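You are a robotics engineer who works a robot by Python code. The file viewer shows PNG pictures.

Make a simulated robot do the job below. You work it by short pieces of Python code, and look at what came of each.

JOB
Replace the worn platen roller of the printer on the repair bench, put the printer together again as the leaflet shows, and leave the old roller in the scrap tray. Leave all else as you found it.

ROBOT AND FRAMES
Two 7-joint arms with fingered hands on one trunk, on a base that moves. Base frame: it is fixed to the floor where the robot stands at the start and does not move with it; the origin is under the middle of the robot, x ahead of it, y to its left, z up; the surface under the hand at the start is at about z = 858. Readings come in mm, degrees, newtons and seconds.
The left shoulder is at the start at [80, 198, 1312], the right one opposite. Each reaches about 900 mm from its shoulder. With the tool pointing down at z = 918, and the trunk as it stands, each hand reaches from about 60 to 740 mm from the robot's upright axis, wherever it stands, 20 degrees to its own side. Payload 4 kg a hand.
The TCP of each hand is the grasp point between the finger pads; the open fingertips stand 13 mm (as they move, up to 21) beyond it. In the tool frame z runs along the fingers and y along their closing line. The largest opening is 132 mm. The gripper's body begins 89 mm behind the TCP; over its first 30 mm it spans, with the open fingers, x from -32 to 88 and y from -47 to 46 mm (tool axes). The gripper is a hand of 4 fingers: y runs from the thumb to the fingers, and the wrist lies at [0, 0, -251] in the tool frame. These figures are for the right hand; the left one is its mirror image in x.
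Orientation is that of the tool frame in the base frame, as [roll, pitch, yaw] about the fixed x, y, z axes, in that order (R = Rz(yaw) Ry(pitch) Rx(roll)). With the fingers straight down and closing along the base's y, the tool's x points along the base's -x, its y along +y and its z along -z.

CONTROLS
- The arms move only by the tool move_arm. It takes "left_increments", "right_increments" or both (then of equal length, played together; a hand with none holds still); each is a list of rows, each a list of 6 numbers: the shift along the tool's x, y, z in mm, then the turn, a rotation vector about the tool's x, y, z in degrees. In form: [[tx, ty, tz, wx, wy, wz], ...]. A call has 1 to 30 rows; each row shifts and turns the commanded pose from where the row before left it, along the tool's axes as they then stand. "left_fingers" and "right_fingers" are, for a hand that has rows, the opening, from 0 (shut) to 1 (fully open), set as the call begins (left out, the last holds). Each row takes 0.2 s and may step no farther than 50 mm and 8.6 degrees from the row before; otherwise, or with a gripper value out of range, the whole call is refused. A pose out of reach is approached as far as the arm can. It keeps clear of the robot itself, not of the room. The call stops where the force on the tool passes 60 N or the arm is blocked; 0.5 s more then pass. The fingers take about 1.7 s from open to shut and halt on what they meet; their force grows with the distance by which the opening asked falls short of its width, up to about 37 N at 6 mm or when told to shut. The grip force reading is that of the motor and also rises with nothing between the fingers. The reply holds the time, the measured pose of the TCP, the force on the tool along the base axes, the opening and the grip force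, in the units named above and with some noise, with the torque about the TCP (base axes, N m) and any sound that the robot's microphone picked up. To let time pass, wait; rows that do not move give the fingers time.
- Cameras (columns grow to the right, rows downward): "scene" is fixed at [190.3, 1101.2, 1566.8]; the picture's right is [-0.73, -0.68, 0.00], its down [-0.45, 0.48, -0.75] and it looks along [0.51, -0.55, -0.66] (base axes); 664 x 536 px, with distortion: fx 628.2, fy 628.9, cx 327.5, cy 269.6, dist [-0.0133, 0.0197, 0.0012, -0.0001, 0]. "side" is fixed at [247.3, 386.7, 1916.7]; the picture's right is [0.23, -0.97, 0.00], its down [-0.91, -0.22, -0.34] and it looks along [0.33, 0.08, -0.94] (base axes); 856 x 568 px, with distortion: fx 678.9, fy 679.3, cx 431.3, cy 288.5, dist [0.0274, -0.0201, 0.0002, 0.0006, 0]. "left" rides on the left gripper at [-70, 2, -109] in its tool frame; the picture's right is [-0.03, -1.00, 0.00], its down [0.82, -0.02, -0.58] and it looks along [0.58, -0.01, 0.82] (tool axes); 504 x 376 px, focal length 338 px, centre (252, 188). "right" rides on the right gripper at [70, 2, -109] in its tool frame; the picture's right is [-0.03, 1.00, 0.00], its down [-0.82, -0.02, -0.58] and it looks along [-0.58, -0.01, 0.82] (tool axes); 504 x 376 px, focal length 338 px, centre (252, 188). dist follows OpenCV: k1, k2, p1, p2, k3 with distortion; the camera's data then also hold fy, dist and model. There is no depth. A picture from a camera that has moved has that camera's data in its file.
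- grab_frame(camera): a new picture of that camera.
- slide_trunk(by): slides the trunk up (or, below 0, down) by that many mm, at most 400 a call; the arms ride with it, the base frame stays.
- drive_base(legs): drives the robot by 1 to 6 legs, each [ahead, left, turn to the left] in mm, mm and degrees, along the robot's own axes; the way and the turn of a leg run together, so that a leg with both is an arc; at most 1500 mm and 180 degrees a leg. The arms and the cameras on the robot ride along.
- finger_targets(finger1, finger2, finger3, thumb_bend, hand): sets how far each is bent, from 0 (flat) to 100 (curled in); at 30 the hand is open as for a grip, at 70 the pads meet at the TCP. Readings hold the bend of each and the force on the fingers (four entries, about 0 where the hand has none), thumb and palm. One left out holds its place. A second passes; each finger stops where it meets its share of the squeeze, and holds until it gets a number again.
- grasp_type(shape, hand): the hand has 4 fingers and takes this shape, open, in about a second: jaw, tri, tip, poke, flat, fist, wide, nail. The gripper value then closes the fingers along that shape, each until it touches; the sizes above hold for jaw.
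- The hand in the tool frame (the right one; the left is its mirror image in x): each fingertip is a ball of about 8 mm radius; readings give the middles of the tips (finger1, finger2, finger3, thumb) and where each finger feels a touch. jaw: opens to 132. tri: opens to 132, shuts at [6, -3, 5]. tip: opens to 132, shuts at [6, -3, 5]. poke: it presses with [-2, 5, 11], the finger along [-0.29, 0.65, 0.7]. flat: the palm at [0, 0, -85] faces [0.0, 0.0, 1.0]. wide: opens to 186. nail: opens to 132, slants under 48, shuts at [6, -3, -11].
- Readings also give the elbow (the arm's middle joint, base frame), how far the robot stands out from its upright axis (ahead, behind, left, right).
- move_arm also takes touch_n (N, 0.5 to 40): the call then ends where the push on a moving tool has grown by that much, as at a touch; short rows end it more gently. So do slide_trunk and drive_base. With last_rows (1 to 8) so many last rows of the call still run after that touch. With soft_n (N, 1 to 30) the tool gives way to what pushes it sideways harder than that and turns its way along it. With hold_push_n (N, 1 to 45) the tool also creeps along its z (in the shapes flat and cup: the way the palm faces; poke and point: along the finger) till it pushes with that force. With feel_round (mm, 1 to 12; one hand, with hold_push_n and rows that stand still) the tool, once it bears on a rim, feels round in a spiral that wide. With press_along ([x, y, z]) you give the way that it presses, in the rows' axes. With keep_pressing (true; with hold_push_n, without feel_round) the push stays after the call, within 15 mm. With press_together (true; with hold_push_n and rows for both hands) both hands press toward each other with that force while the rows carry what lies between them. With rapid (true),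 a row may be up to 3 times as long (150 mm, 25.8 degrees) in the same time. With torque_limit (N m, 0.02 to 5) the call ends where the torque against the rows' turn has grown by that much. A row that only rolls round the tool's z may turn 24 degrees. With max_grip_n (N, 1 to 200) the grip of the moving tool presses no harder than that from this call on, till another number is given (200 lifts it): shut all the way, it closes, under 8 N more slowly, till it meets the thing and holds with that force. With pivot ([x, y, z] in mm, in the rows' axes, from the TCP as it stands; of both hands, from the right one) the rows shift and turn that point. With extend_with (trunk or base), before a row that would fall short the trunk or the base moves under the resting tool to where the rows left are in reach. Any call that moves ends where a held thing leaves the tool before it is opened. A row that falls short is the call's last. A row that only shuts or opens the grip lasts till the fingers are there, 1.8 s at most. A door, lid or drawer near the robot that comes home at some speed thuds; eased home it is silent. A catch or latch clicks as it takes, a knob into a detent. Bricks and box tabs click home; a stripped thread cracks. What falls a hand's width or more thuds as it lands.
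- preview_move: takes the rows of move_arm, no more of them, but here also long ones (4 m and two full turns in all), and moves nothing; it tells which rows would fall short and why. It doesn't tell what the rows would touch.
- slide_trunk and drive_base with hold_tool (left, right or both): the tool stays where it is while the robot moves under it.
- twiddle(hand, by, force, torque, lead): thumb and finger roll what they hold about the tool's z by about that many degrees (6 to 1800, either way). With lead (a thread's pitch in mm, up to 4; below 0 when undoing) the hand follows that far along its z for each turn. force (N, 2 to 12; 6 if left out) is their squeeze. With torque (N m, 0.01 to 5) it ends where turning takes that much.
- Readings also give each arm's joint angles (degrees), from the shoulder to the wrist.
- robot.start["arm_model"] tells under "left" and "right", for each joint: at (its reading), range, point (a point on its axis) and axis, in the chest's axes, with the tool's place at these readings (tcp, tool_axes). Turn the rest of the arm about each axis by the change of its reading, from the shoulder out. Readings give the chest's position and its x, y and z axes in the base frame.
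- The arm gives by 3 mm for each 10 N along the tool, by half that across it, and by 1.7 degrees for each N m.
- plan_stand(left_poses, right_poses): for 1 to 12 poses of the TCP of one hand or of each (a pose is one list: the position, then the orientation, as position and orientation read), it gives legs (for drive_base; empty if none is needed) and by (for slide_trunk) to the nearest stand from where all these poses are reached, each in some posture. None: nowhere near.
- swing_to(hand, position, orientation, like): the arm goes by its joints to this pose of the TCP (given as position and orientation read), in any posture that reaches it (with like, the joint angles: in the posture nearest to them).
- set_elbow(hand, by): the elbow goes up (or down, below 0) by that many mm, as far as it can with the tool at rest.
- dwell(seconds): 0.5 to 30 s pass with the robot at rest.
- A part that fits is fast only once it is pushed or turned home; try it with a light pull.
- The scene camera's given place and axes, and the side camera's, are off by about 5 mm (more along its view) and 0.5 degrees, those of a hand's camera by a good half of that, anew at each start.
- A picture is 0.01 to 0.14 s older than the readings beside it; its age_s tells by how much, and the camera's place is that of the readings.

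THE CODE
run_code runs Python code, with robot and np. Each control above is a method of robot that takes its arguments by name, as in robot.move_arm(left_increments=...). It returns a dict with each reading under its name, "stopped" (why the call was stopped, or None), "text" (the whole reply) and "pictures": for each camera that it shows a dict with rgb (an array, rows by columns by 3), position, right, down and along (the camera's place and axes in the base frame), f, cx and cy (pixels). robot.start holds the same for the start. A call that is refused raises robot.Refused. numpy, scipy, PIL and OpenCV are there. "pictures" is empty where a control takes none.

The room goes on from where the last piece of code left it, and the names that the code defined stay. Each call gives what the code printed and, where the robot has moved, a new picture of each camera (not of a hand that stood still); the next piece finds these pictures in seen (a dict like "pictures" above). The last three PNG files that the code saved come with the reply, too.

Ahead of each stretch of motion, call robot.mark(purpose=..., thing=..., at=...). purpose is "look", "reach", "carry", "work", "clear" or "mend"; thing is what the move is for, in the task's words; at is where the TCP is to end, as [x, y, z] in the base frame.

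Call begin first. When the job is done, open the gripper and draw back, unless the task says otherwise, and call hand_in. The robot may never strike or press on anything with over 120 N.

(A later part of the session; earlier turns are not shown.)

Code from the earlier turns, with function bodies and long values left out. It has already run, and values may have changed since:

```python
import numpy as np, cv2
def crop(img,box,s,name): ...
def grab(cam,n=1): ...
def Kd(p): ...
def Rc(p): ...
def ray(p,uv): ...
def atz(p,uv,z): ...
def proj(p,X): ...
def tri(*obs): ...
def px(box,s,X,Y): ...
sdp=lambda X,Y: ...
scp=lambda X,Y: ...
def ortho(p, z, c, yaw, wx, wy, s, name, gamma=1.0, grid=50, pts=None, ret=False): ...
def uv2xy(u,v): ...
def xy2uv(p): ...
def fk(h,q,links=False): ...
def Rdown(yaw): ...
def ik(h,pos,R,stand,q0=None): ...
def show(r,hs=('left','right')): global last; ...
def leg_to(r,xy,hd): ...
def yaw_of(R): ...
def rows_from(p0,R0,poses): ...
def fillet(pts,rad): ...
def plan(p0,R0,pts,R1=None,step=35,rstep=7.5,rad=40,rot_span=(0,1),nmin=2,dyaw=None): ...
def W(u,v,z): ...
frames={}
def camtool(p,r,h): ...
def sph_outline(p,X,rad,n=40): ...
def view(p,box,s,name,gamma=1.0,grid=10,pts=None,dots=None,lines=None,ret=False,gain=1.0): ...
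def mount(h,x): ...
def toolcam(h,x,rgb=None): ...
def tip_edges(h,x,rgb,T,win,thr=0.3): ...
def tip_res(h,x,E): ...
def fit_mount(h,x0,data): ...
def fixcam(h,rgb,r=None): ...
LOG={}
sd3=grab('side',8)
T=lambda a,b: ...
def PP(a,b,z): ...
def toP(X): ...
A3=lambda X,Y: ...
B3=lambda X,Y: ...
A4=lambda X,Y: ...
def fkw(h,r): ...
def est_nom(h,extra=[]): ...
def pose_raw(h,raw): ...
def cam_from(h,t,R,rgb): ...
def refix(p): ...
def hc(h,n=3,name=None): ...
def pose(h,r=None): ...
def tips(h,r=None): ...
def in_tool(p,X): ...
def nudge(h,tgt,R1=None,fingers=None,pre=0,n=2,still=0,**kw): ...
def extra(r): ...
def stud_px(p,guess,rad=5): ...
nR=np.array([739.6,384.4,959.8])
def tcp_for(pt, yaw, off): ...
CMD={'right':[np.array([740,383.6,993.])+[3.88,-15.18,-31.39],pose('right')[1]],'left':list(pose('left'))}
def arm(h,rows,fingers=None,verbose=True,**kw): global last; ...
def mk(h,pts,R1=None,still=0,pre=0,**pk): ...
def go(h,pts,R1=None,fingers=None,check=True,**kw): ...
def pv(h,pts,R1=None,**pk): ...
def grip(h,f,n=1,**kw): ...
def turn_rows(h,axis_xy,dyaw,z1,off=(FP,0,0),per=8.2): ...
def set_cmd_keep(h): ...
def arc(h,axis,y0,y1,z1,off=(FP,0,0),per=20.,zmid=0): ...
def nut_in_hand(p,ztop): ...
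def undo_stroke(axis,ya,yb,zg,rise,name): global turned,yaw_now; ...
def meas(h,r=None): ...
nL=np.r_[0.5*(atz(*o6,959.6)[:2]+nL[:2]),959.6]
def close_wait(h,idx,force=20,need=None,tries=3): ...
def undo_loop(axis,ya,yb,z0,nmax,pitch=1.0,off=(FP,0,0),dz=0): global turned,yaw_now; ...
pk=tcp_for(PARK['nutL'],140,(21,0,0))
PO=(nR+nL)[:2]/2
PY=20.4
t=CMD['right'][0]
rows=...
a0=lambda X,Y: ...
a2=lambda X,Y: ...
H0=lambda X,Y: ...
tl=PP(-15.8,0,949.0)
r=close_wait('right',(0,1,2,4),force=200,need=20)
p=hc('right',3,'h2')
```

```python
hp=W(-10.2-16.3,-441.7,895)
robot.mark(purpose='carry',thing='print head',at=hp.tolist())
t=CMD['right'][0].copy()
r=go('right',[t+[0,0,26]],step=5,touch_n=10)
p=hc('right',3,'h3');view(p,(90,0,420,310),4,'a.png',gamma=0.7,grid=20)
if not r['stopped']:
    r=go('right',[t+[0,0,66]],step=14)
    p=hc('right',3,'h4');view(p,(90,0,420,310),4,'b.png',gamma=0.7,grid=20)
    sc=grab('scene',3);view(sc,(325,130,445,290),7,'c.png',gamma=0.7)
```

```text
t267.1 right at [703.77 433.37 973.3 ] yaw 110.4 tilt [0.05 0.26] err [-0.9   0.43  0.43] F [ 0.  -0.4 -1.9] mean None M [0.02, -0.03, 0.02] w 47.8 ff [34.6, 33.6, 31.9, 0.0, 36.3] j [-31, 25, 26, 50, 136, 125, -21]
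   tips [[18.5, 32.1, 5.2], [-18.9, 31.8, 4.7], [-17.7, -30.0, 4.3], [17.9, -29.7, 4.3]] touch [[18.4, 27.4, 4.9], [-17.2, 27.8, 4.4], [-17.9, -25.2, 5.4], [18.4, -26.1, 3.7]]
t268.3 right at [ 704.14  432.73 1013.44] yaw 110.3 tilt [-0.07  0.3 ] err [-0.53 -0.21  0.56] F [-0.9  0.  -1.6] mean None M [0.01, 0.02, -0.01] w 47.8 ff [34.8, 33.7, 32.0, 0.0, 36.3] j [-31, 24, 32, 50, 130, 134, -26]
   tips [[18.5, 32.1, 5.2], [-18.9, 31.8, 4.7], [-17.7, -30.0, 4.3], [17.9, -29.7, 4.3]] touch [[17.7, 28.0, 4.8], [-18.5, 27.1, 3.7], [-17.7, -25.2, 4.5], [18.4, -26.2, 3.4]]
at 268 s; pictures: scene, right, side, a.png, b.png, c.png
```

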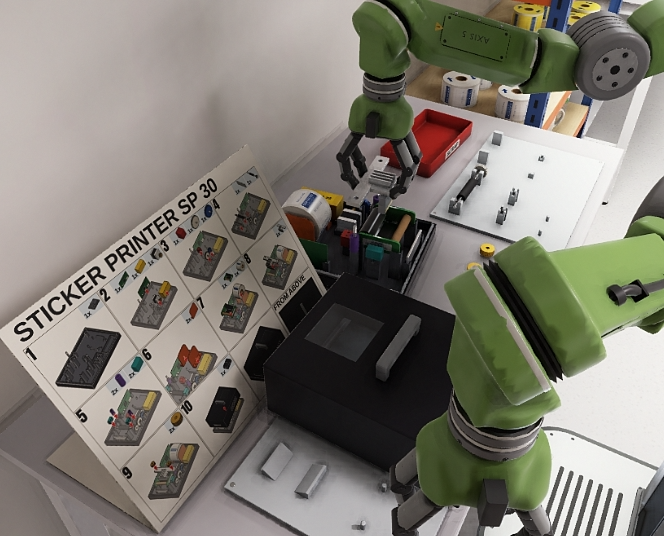

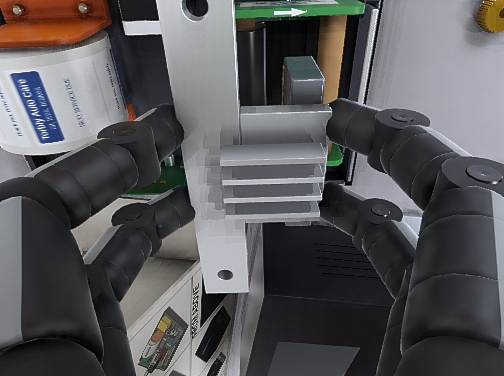

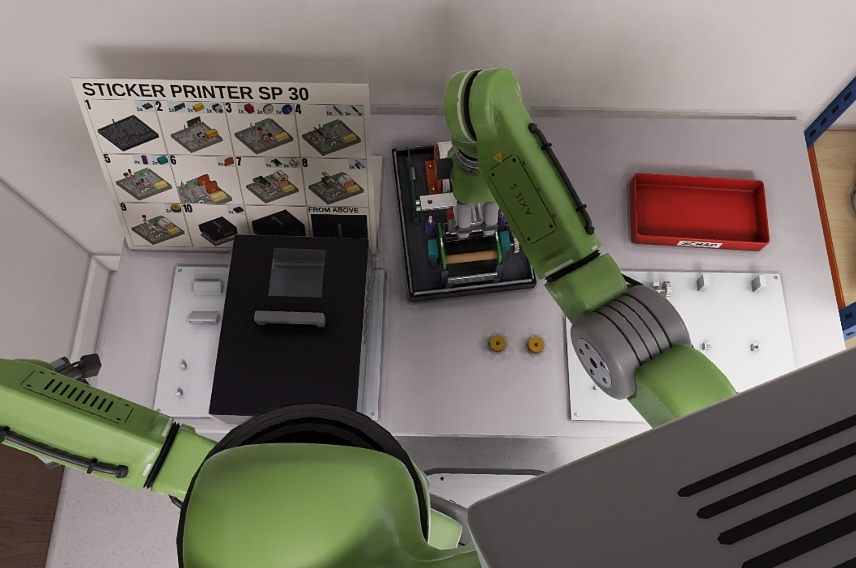

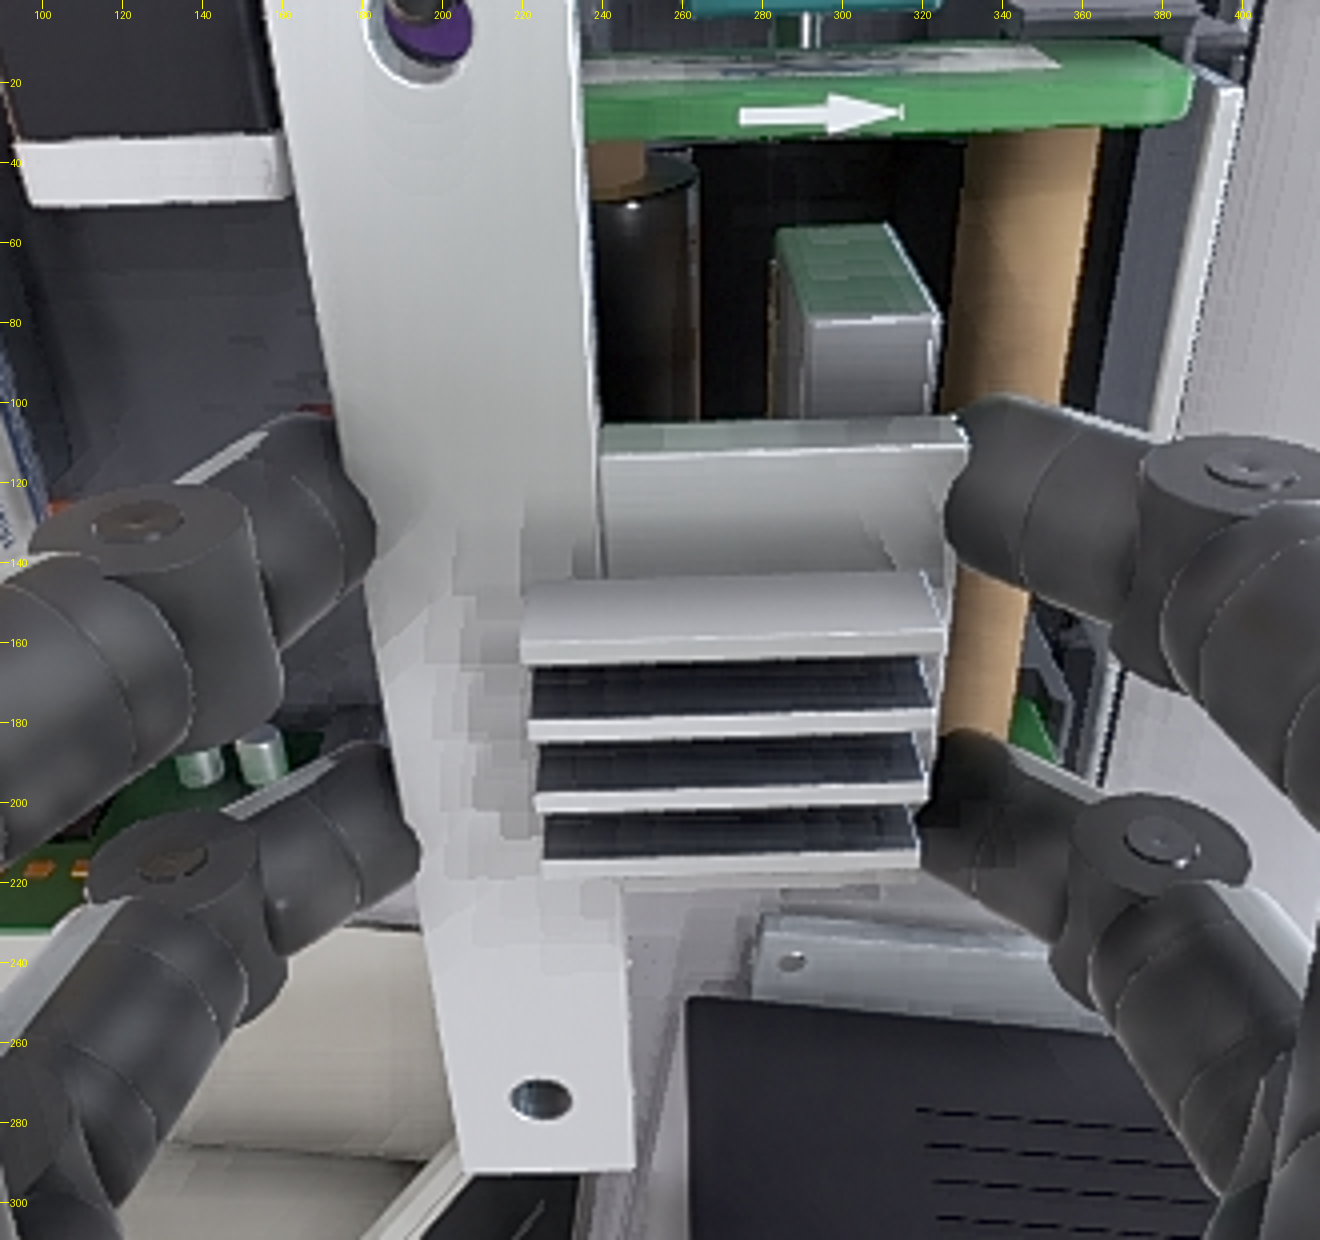

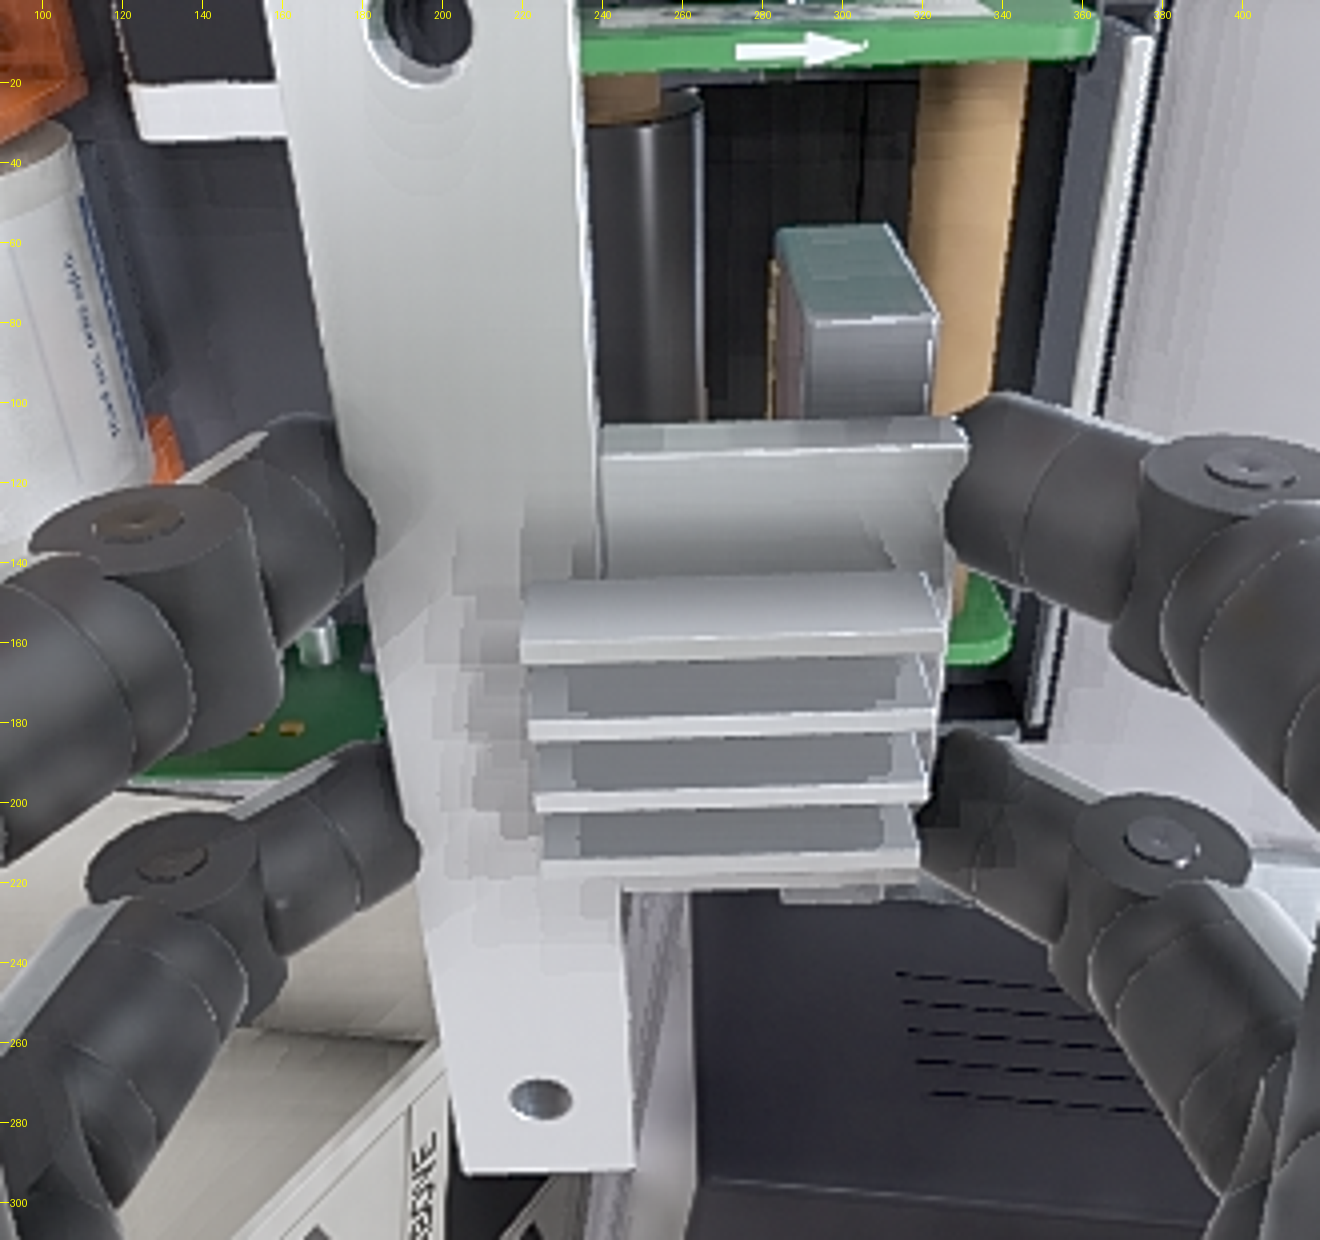

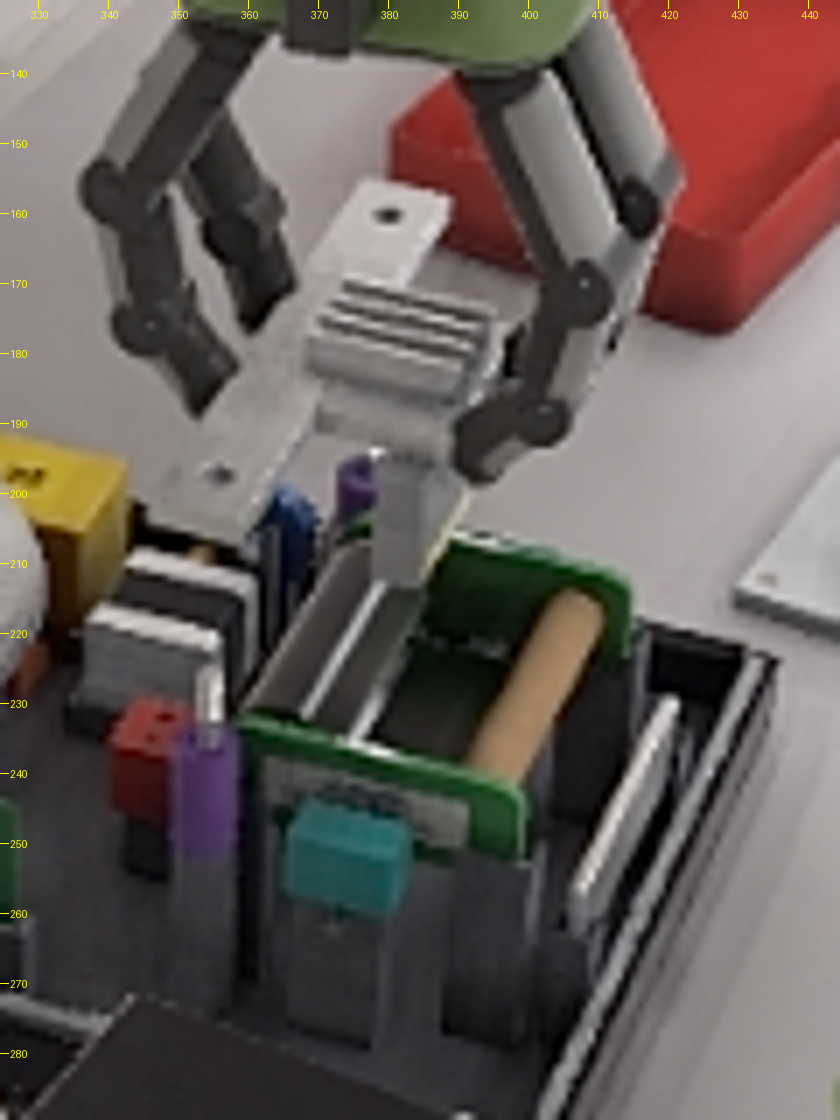

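```python
p=frames['h4'];zt=p['t'][2]-0.5
holeL=in_tool(p,atz(p,px((90,0),4,541,1099),zt));print('left hole in tool',holeL)
hp=W(-25.7,-441.7,912)
r=go('right',[W(20,-160,1010),W(-25.7,-420,960),hp],Rdown(102.5),rad=90,step=36)
p=hc('right',3,'h5')
blk=[W(u,v,888.6) for u in(-20.2,0) for v in(-392.6,-401.7,-481.1,-491)]
view(p,(90,0,420,310),4,'a.png',gamma=0.8,grid=20,pts=proj(p,blk+[[*b[:2],860.6] for b in blk]))
sc=grab('scene',3);view(sc,(455,90,545,180),10,'b.png',gamma=0.9)
```

```text
left hole in tool [-58.85 -15.19   0.83]
t272.8 right at [721.23  -6.79 912.3 ] yaw 102.7 tilt [ 0.13 -0.07] err [0.72 0.01 0.3 ] F [-0.2  0.3 -1.8] mean None M [-0.02, 0.02, -0.03] w 48.1 ff [34.3, 33.4, 32.0, 0.0, 35.6] j [22, -8, 42, 66, 137, 124, -66]
   tips [[18.5, 32.1, 5.2], [-18.9, 31.8, 4.7], [-17.7, -30.0, 4.3], [17.9, -29.7, 4.3]] touch [[18.0, 27.2, 5.1], [-18.2, 27.4, 4.1], [-18.0, -25.6, 5.0], [18.0, -26.0, 4.2]]
at 273 s; pictures: scene, right, side, a.png, b.png
```

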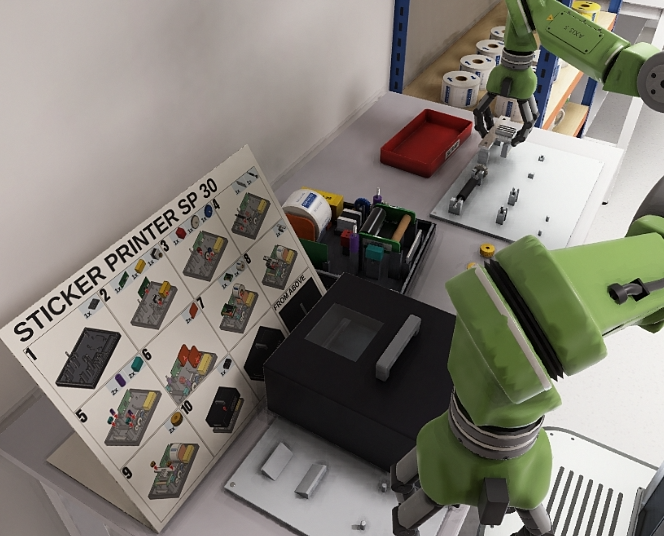

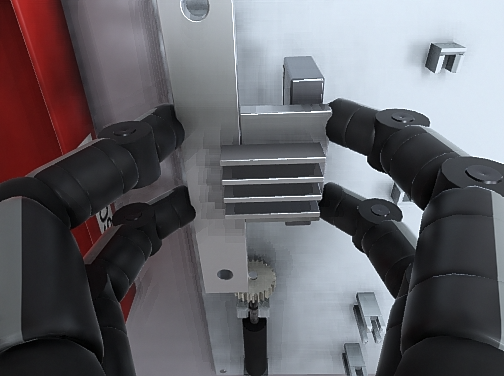

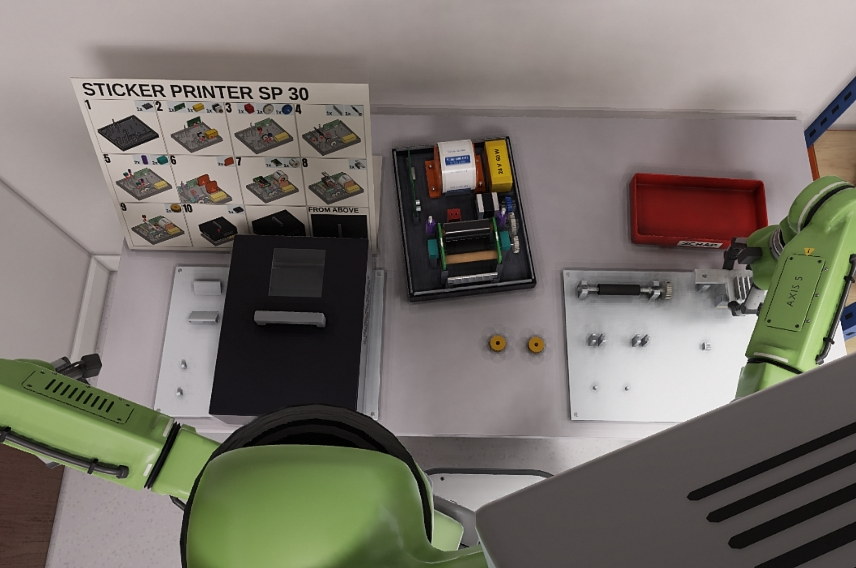

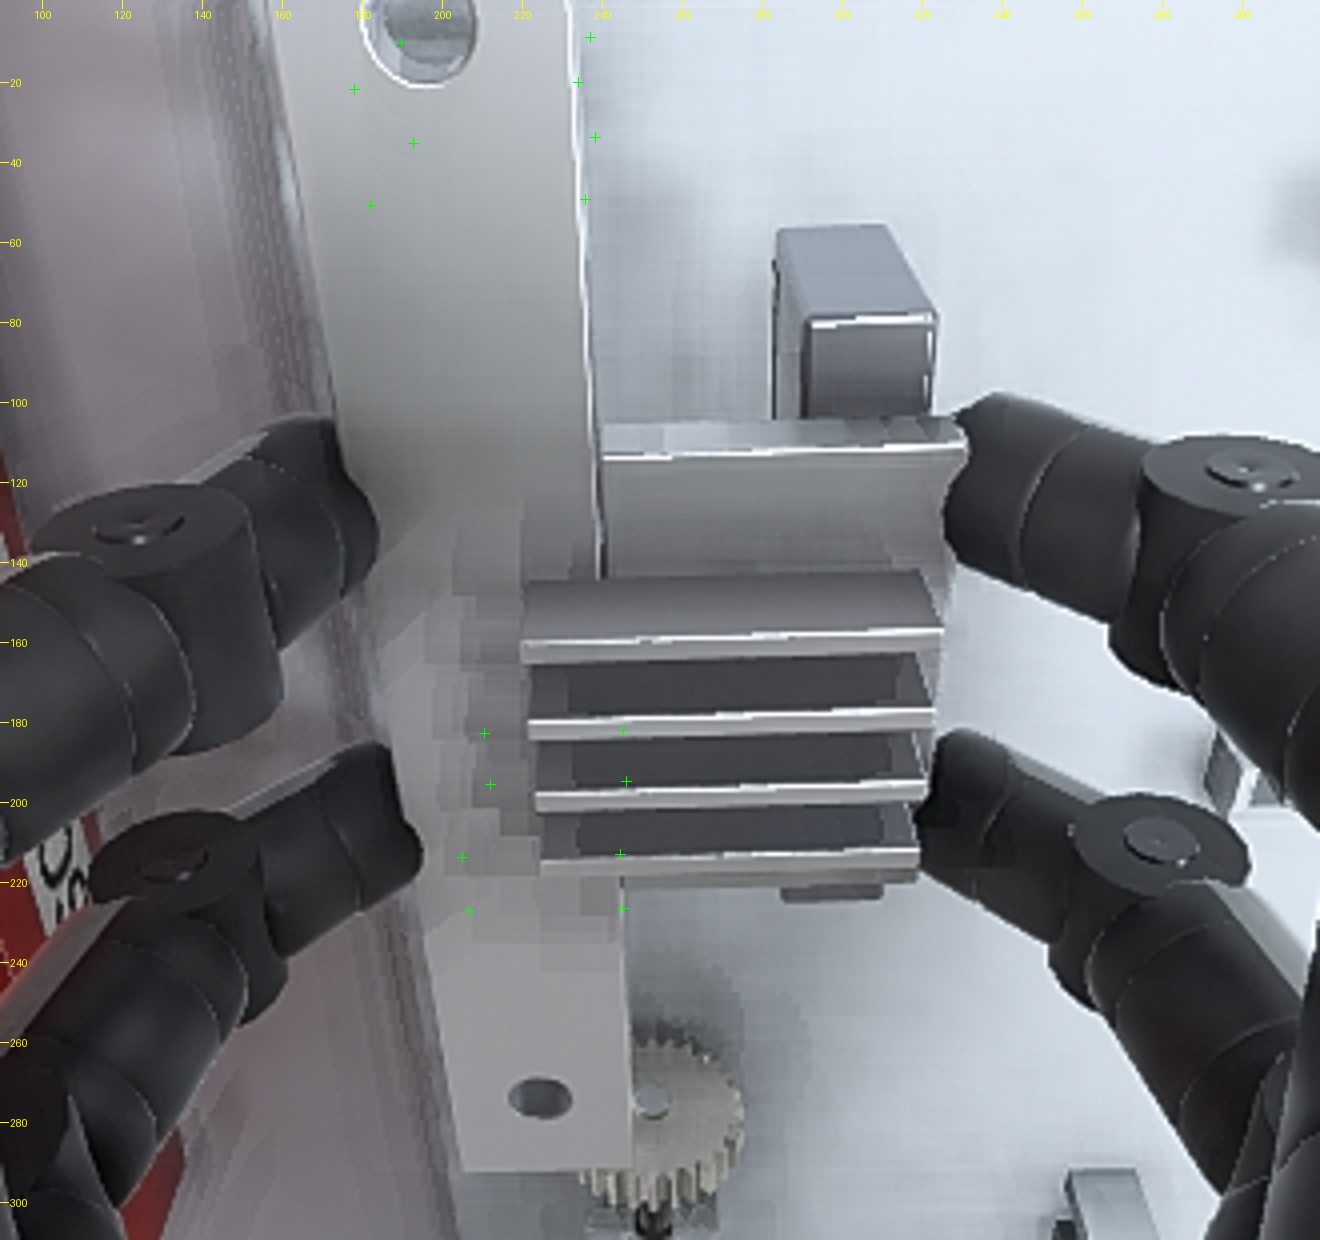

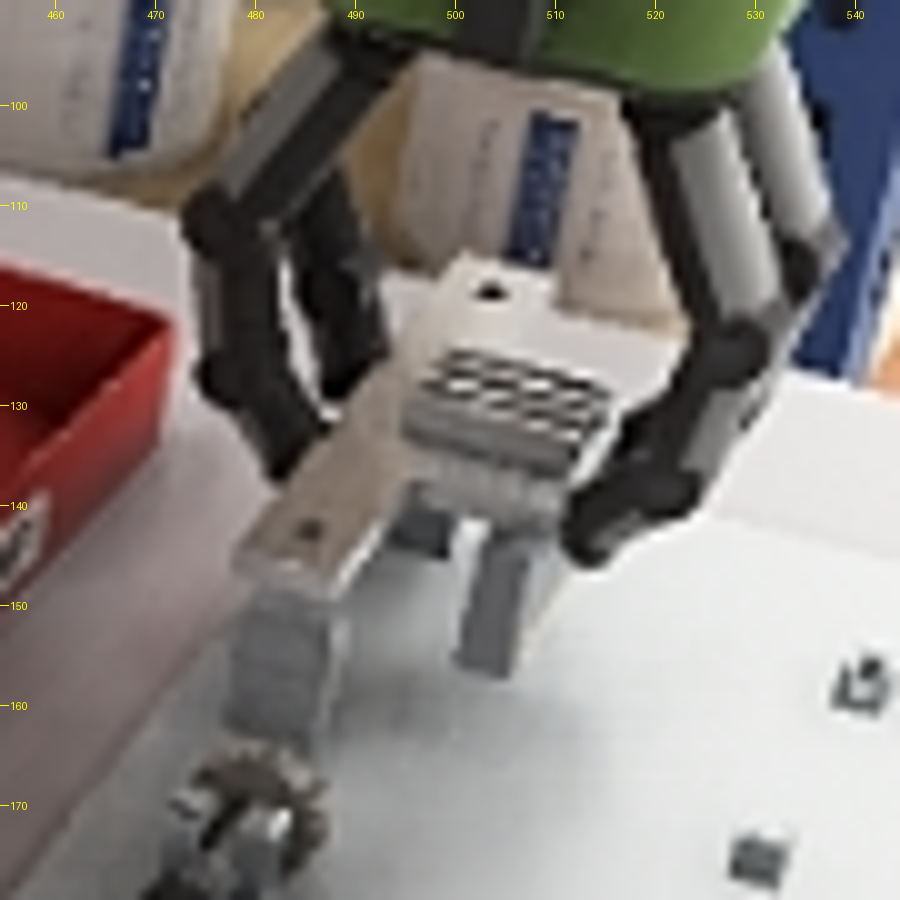

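```python
r=go('right',[W(-25.7,-441.7,888)],step=4,touch_n=3)
p=hc('right',3,'h6');view(p,(90,0,420,310),3.5,'a.png',gamma=0.8,grid=20)
sc=grab('scene',3);view(sc,(455,100,545,180),10,'b.png',gamma=0.9)
```

```text
t274.9 right at [720.71  -7.06 894.75] yaw 102.7 tilt [ 0.1  -0.08] err [ 0.2  -0.27  6.75] F [ 1.2 -0.5 -2.2] mean None M [-0.03, -0.02, 0.01] w 48.1 ff [34.3, 33.5, 32.4, 0.1, 35.6] j [22, -7, 40, 65, 139, 120, -64]
   STOP stopped in row 8 (right hand): the force on the tool changed by as much as was asked; the commanded pose now lies on the row's line, as far along as the tool got
   tips [[18.5, 32.1, 5.2], [-18.9, 31.8, 4.7], [-17.7, -30.0, 4.3], [17.9, -29.7, 4.3]] touch [[18.0, 27.4, 5.2], [-17.5, 28.0, 4.2], [-17.6, -25.9, 3.5], [18.0, -26.3, 3.7]]
at 275 s; pictures: scene, right, side, a.png, b.png
```

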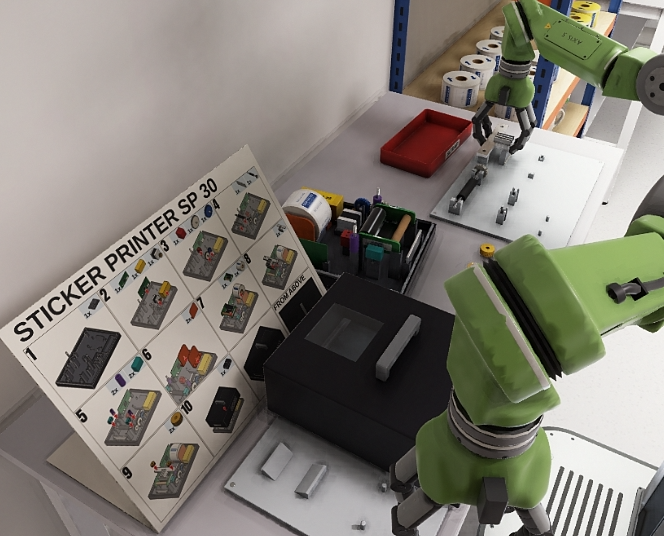

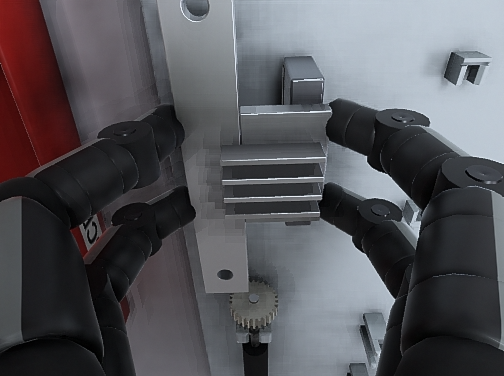

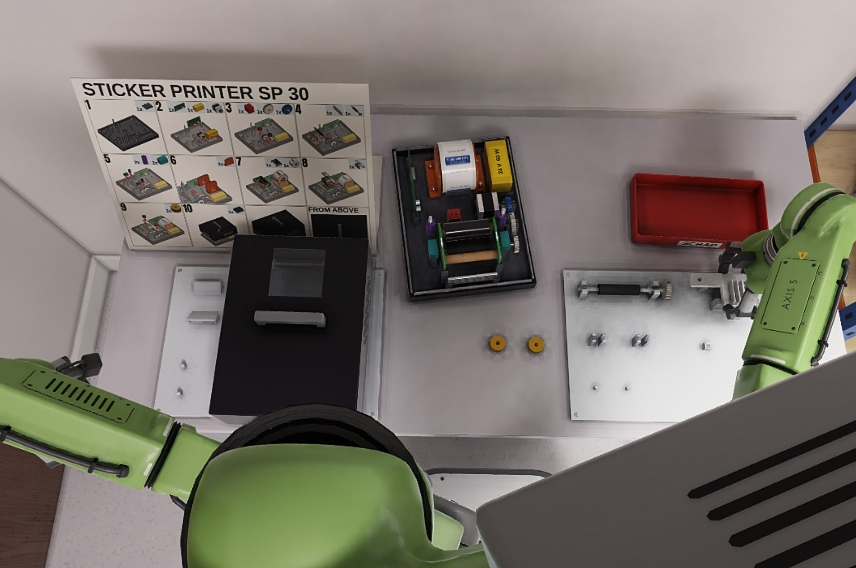

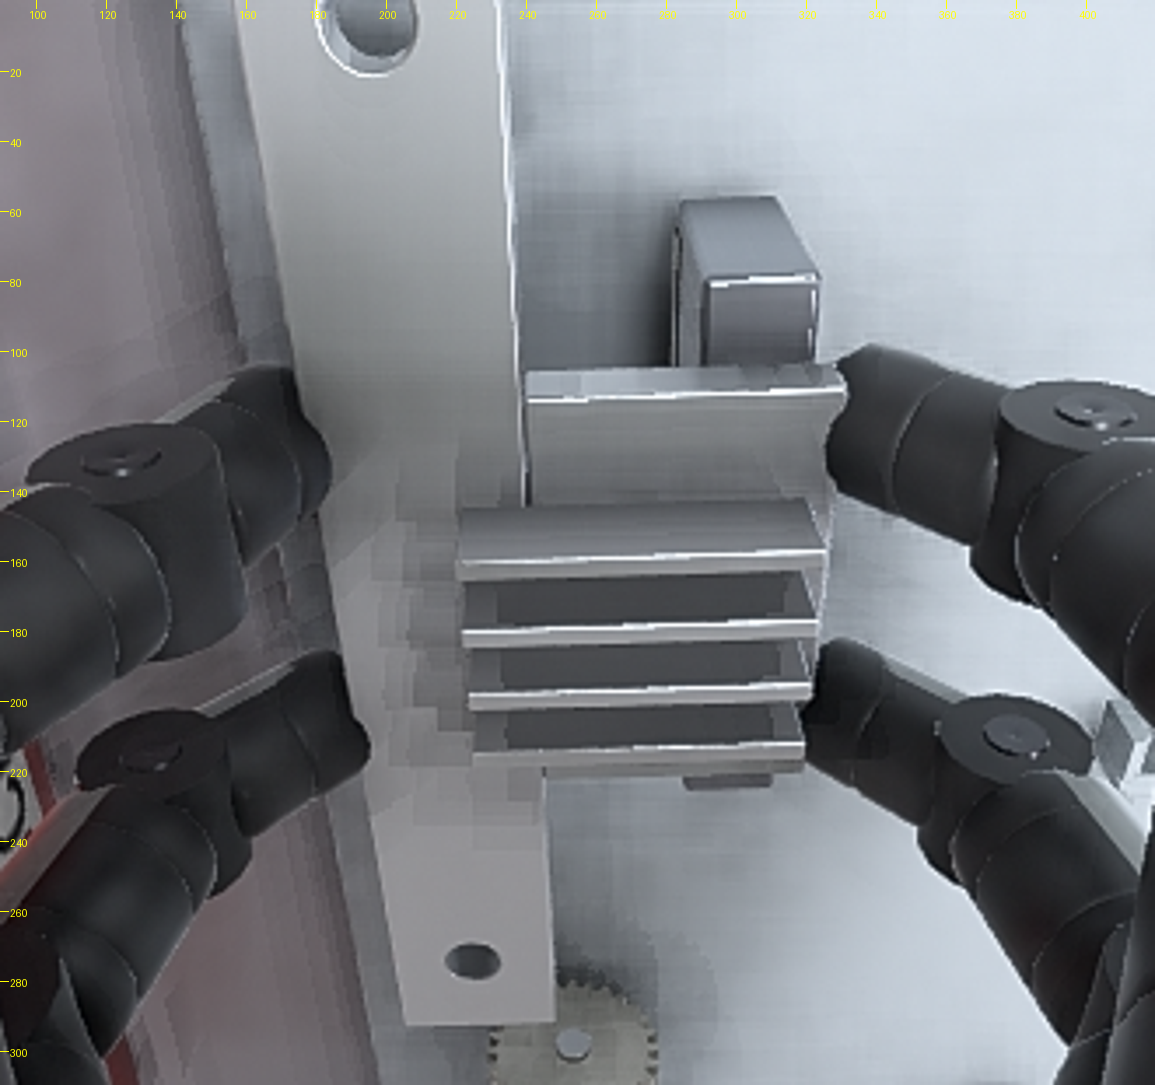

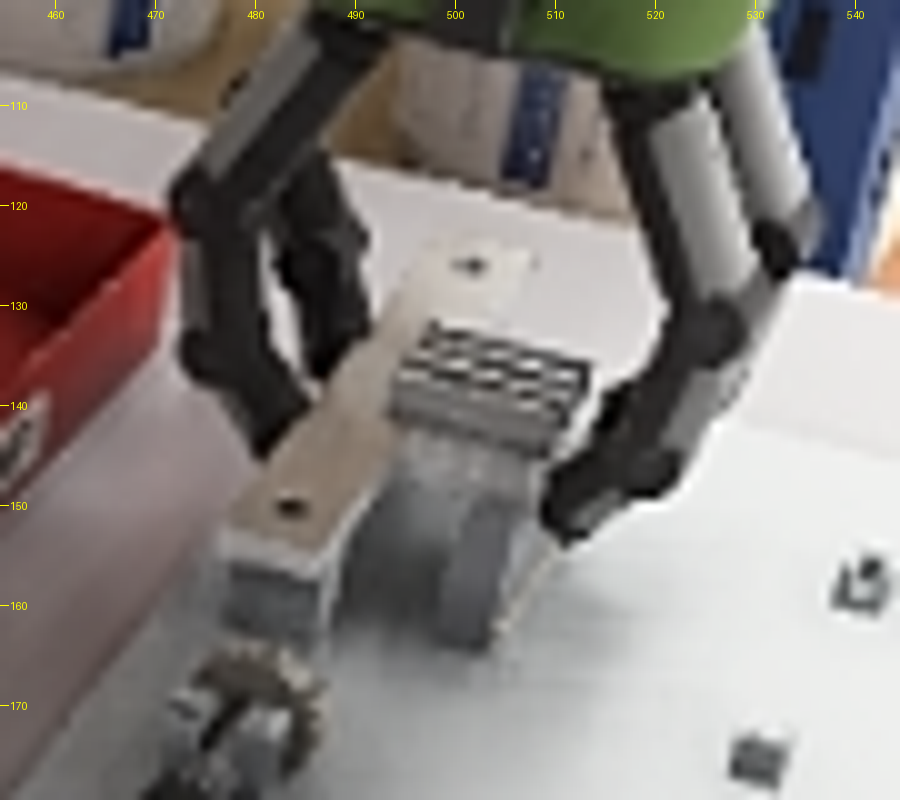

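```python
robot.mark(purpose='clear',thing='print head',at=(CMD['right'][0]+[0,0,50]).tolist())
r=arm('right',[[0,0,0.4,0,0,0],[0]*6,[0]*6],0.50)
LOG['head_park']=(CMD['right'][0].copy(),CMD['right'][1].copy(),meas('right'))
p=hc('right',3,'h7');view(p,(90,0,420,310),3.5,'a.png',gamma=0.8,grid=20)
sc4=grab('scene',8);sd4=grab('side',8)
view(sc4,(325,175,445,295),10,'b.png',gamma=0.6,grid=10)
view(sd4,(412,190,532,300),10,'c.png',gamma=0.6,grid=10)
```

```text
t276.5 right at [719.71  -6.93 896.94] yaw 102.7 tilt [ 0.16 -0.07] err [-1.    0.14  2.6 ] F [ 0.4  0.2 -0.1] mean [0.16, -0.21, 0.3] M [-0.01, 0.0, -0.01] w 66.1 ff [0.0, 0.1, 0.1, 0.0, 0.0] j [22, -7, 40, 65, 139, 120, -64]
at 277 s; pictures: scene, right, side, a.png, b.png, c.png
```

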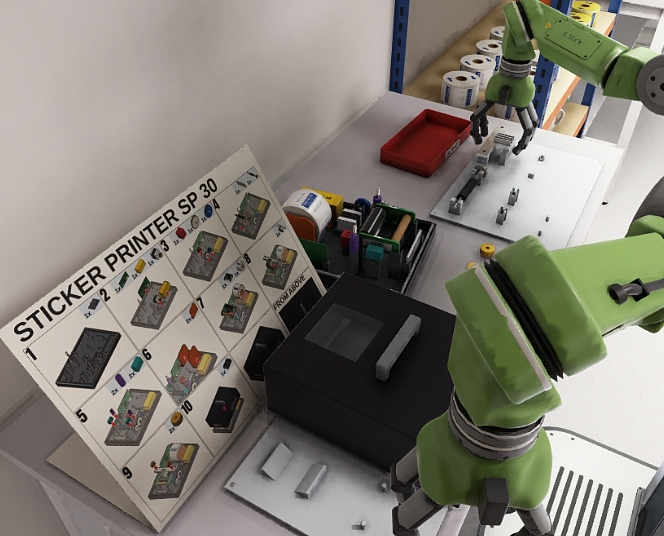

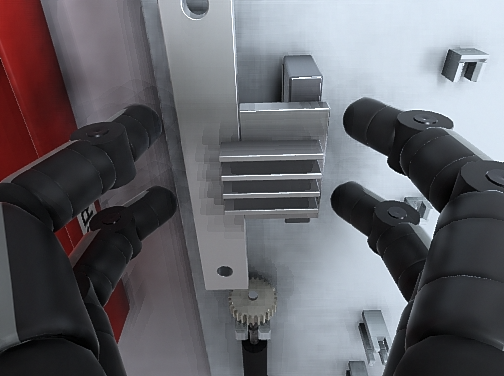

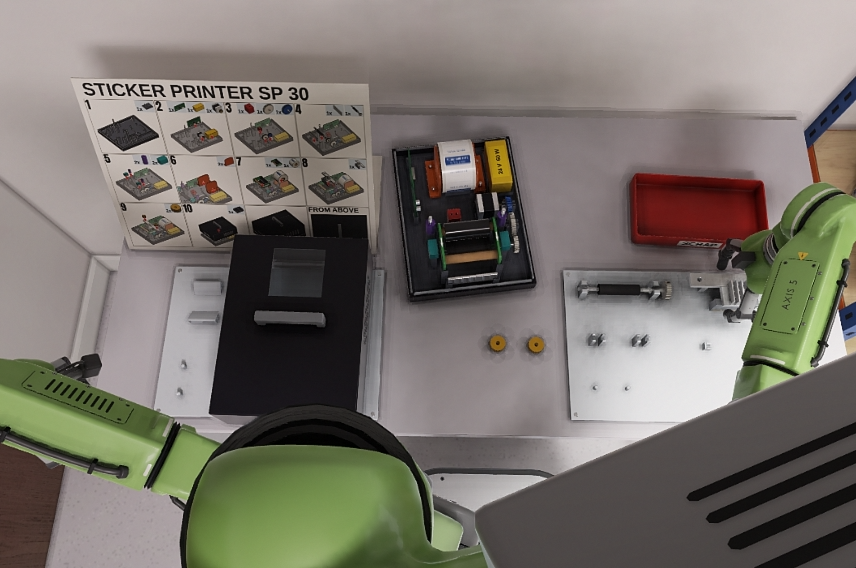

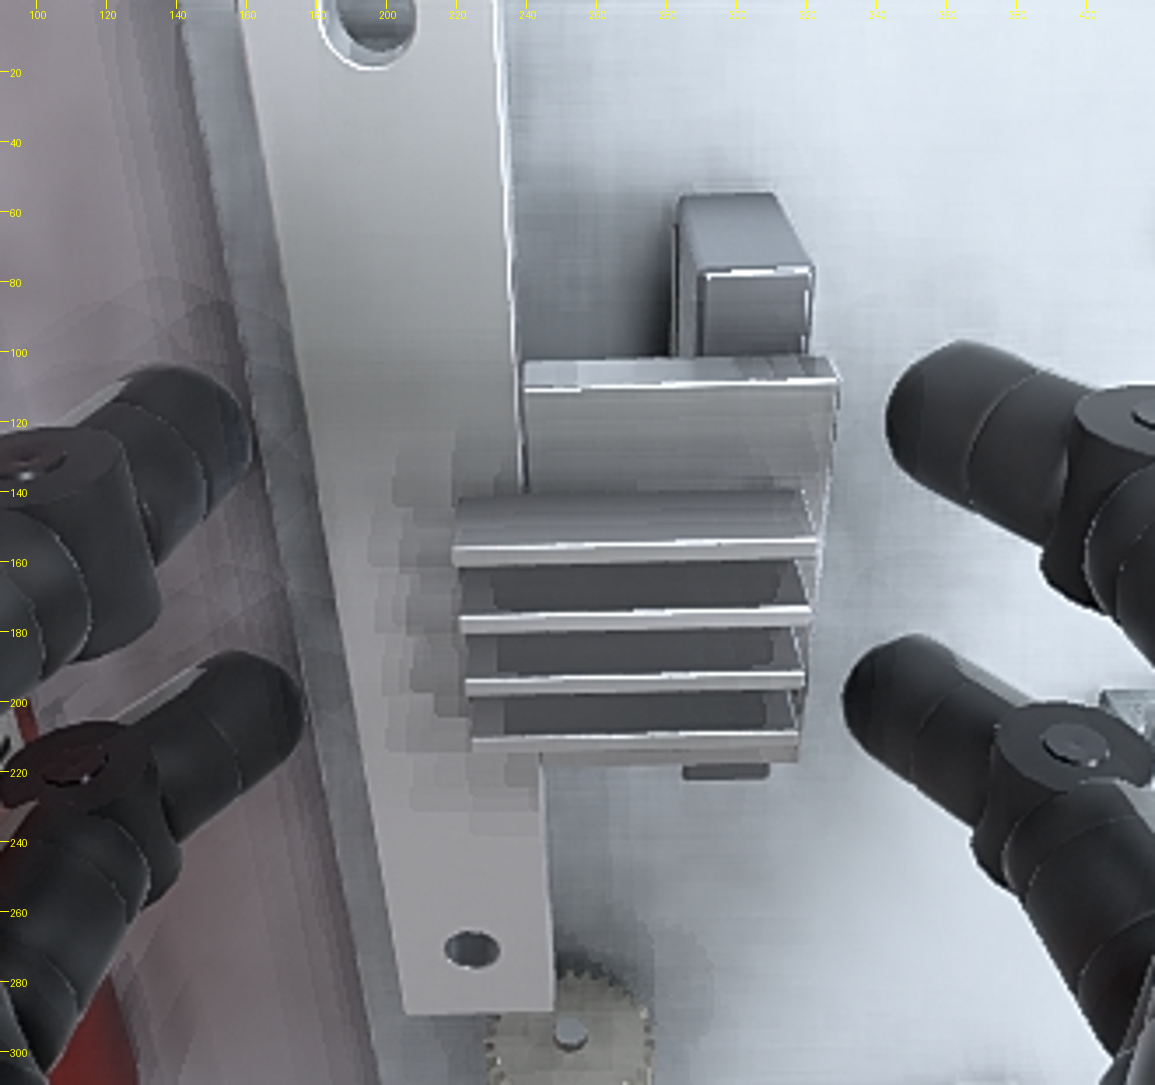

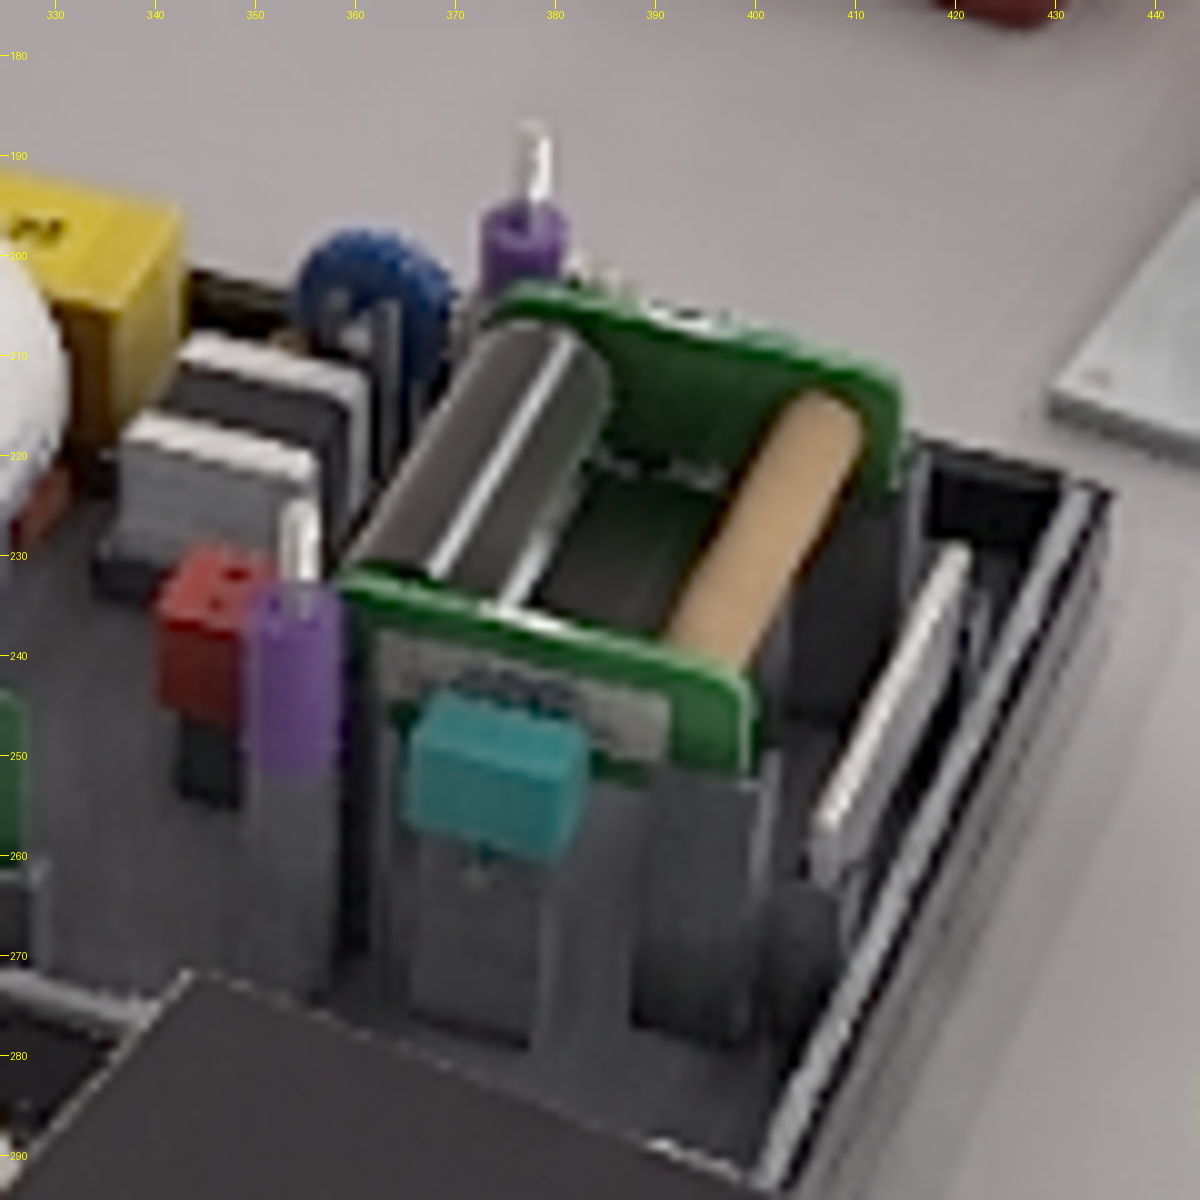

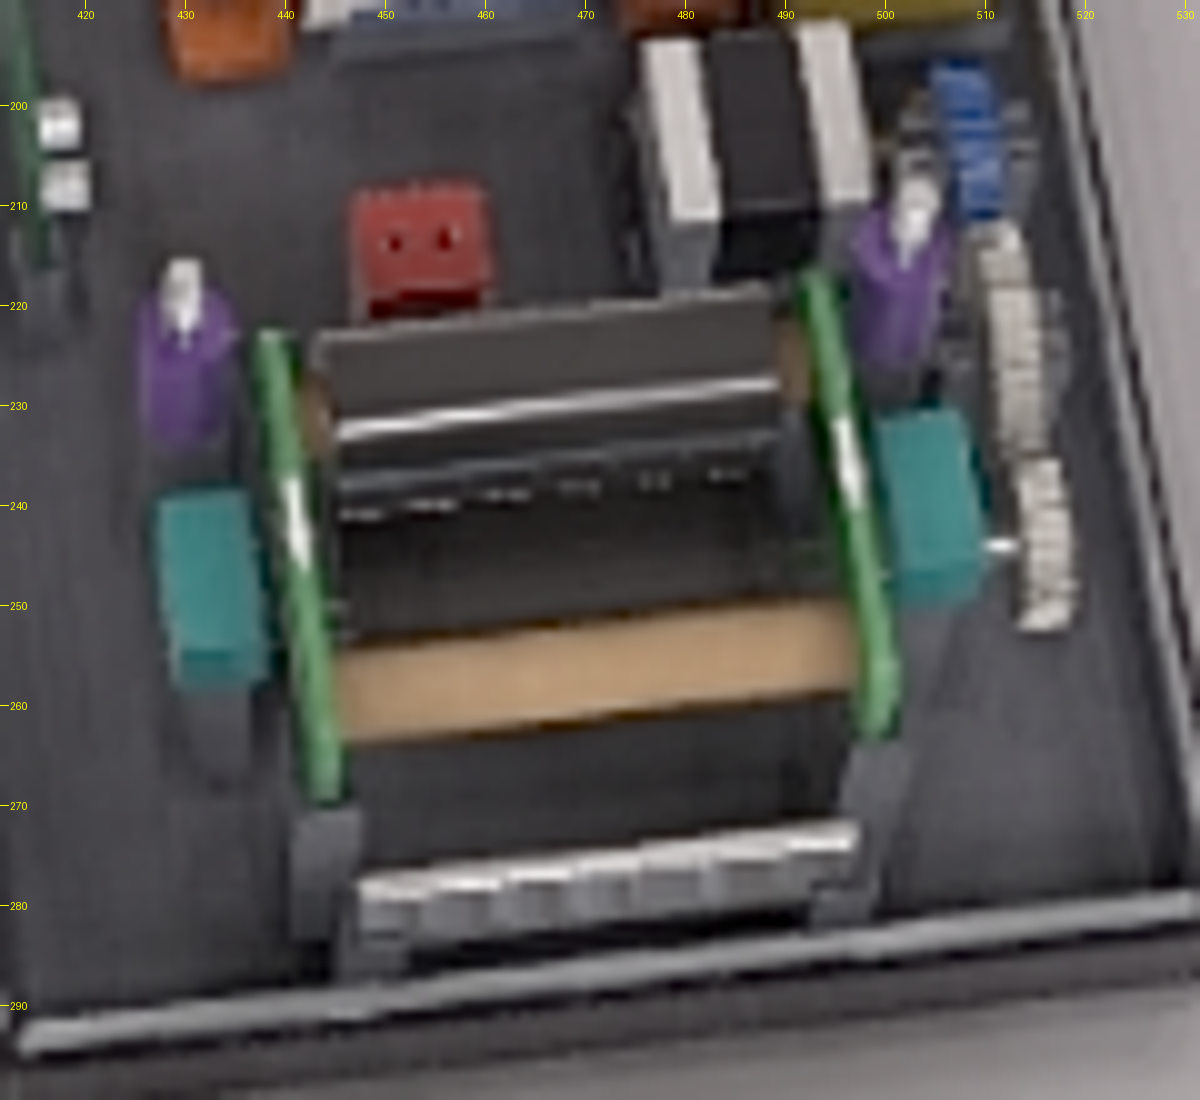

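```python
def shift(a,b,box):
    x0,y0,x1,y1=box;A=a['rgb'][y0:y1,x0:x1].mean(2).astype(np.float32);B_=b['rgb'][y0:y1,x0:x1].mean(2).astype(np.float32)
    M=np.eye(2,3,dtype=np.float32)
    try: _,M=cv2.findTransformECC(A,B_,M,cv2.MOTION_TRANSLATION,(3,100,1e-6),None,1)
    except Exception as e: return None
    return M[:,2].round(2)
for n,b in dict(FL=(402,280,430,305),FR=(515,270,542,295),BL=(386,140,410,165),BR=(495,130,520,160),tray=(625,168,660,200)).items(): print(n,shift(sd3,sd4,b))
robot.mark(purpose='reach',thing='ribbon cassette',at=PP(-35,0,937).tolist())
t=CMD['right'][0];tl=PP(-35,0,985)
rows=mk('right',[t+[0,0,55],W(0,-200,992),[*tl[:2],992],tl],Rdown(PY),rad=45,step=40,rot_span=(0.1,0.9))
print(len(rows),robot.preview_move(right_increments=rows)['text'].split('\n')[0])
r=arm('right',rows[:3],verbose=False) if False else None
r=arm('right',rows,0.80)
p=hc('right',4,'c0');view(p,(70,0,440,280),3.8,'a.png',gamma=0.7,grid=20,pts=proj(p,[nL,nR]))
```

```text
FL [0.58 0.37]
FR [ 0.59 -0.03]
BL [-0.05  0.56]
BR [-0.01  0.14]
tray [ 0.04 -0.02]
19 every row is in reach
t281.3 right at [687.97 425.31 986.22] yaw 20.3 tilt [ 0.17 -0.  ] err [ 1.15 -1.31  1.22] F [-1.1  0.3  0.8] mean None M [0.01, -0.01, -0.01] w 105.3 ff [0.0, 0.1, 0.0, 0.0, 0.0] j [-32, 26, 16, 65, 128, 137, 62]
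at 281 s; pictures: scene, right, side, a.png
```

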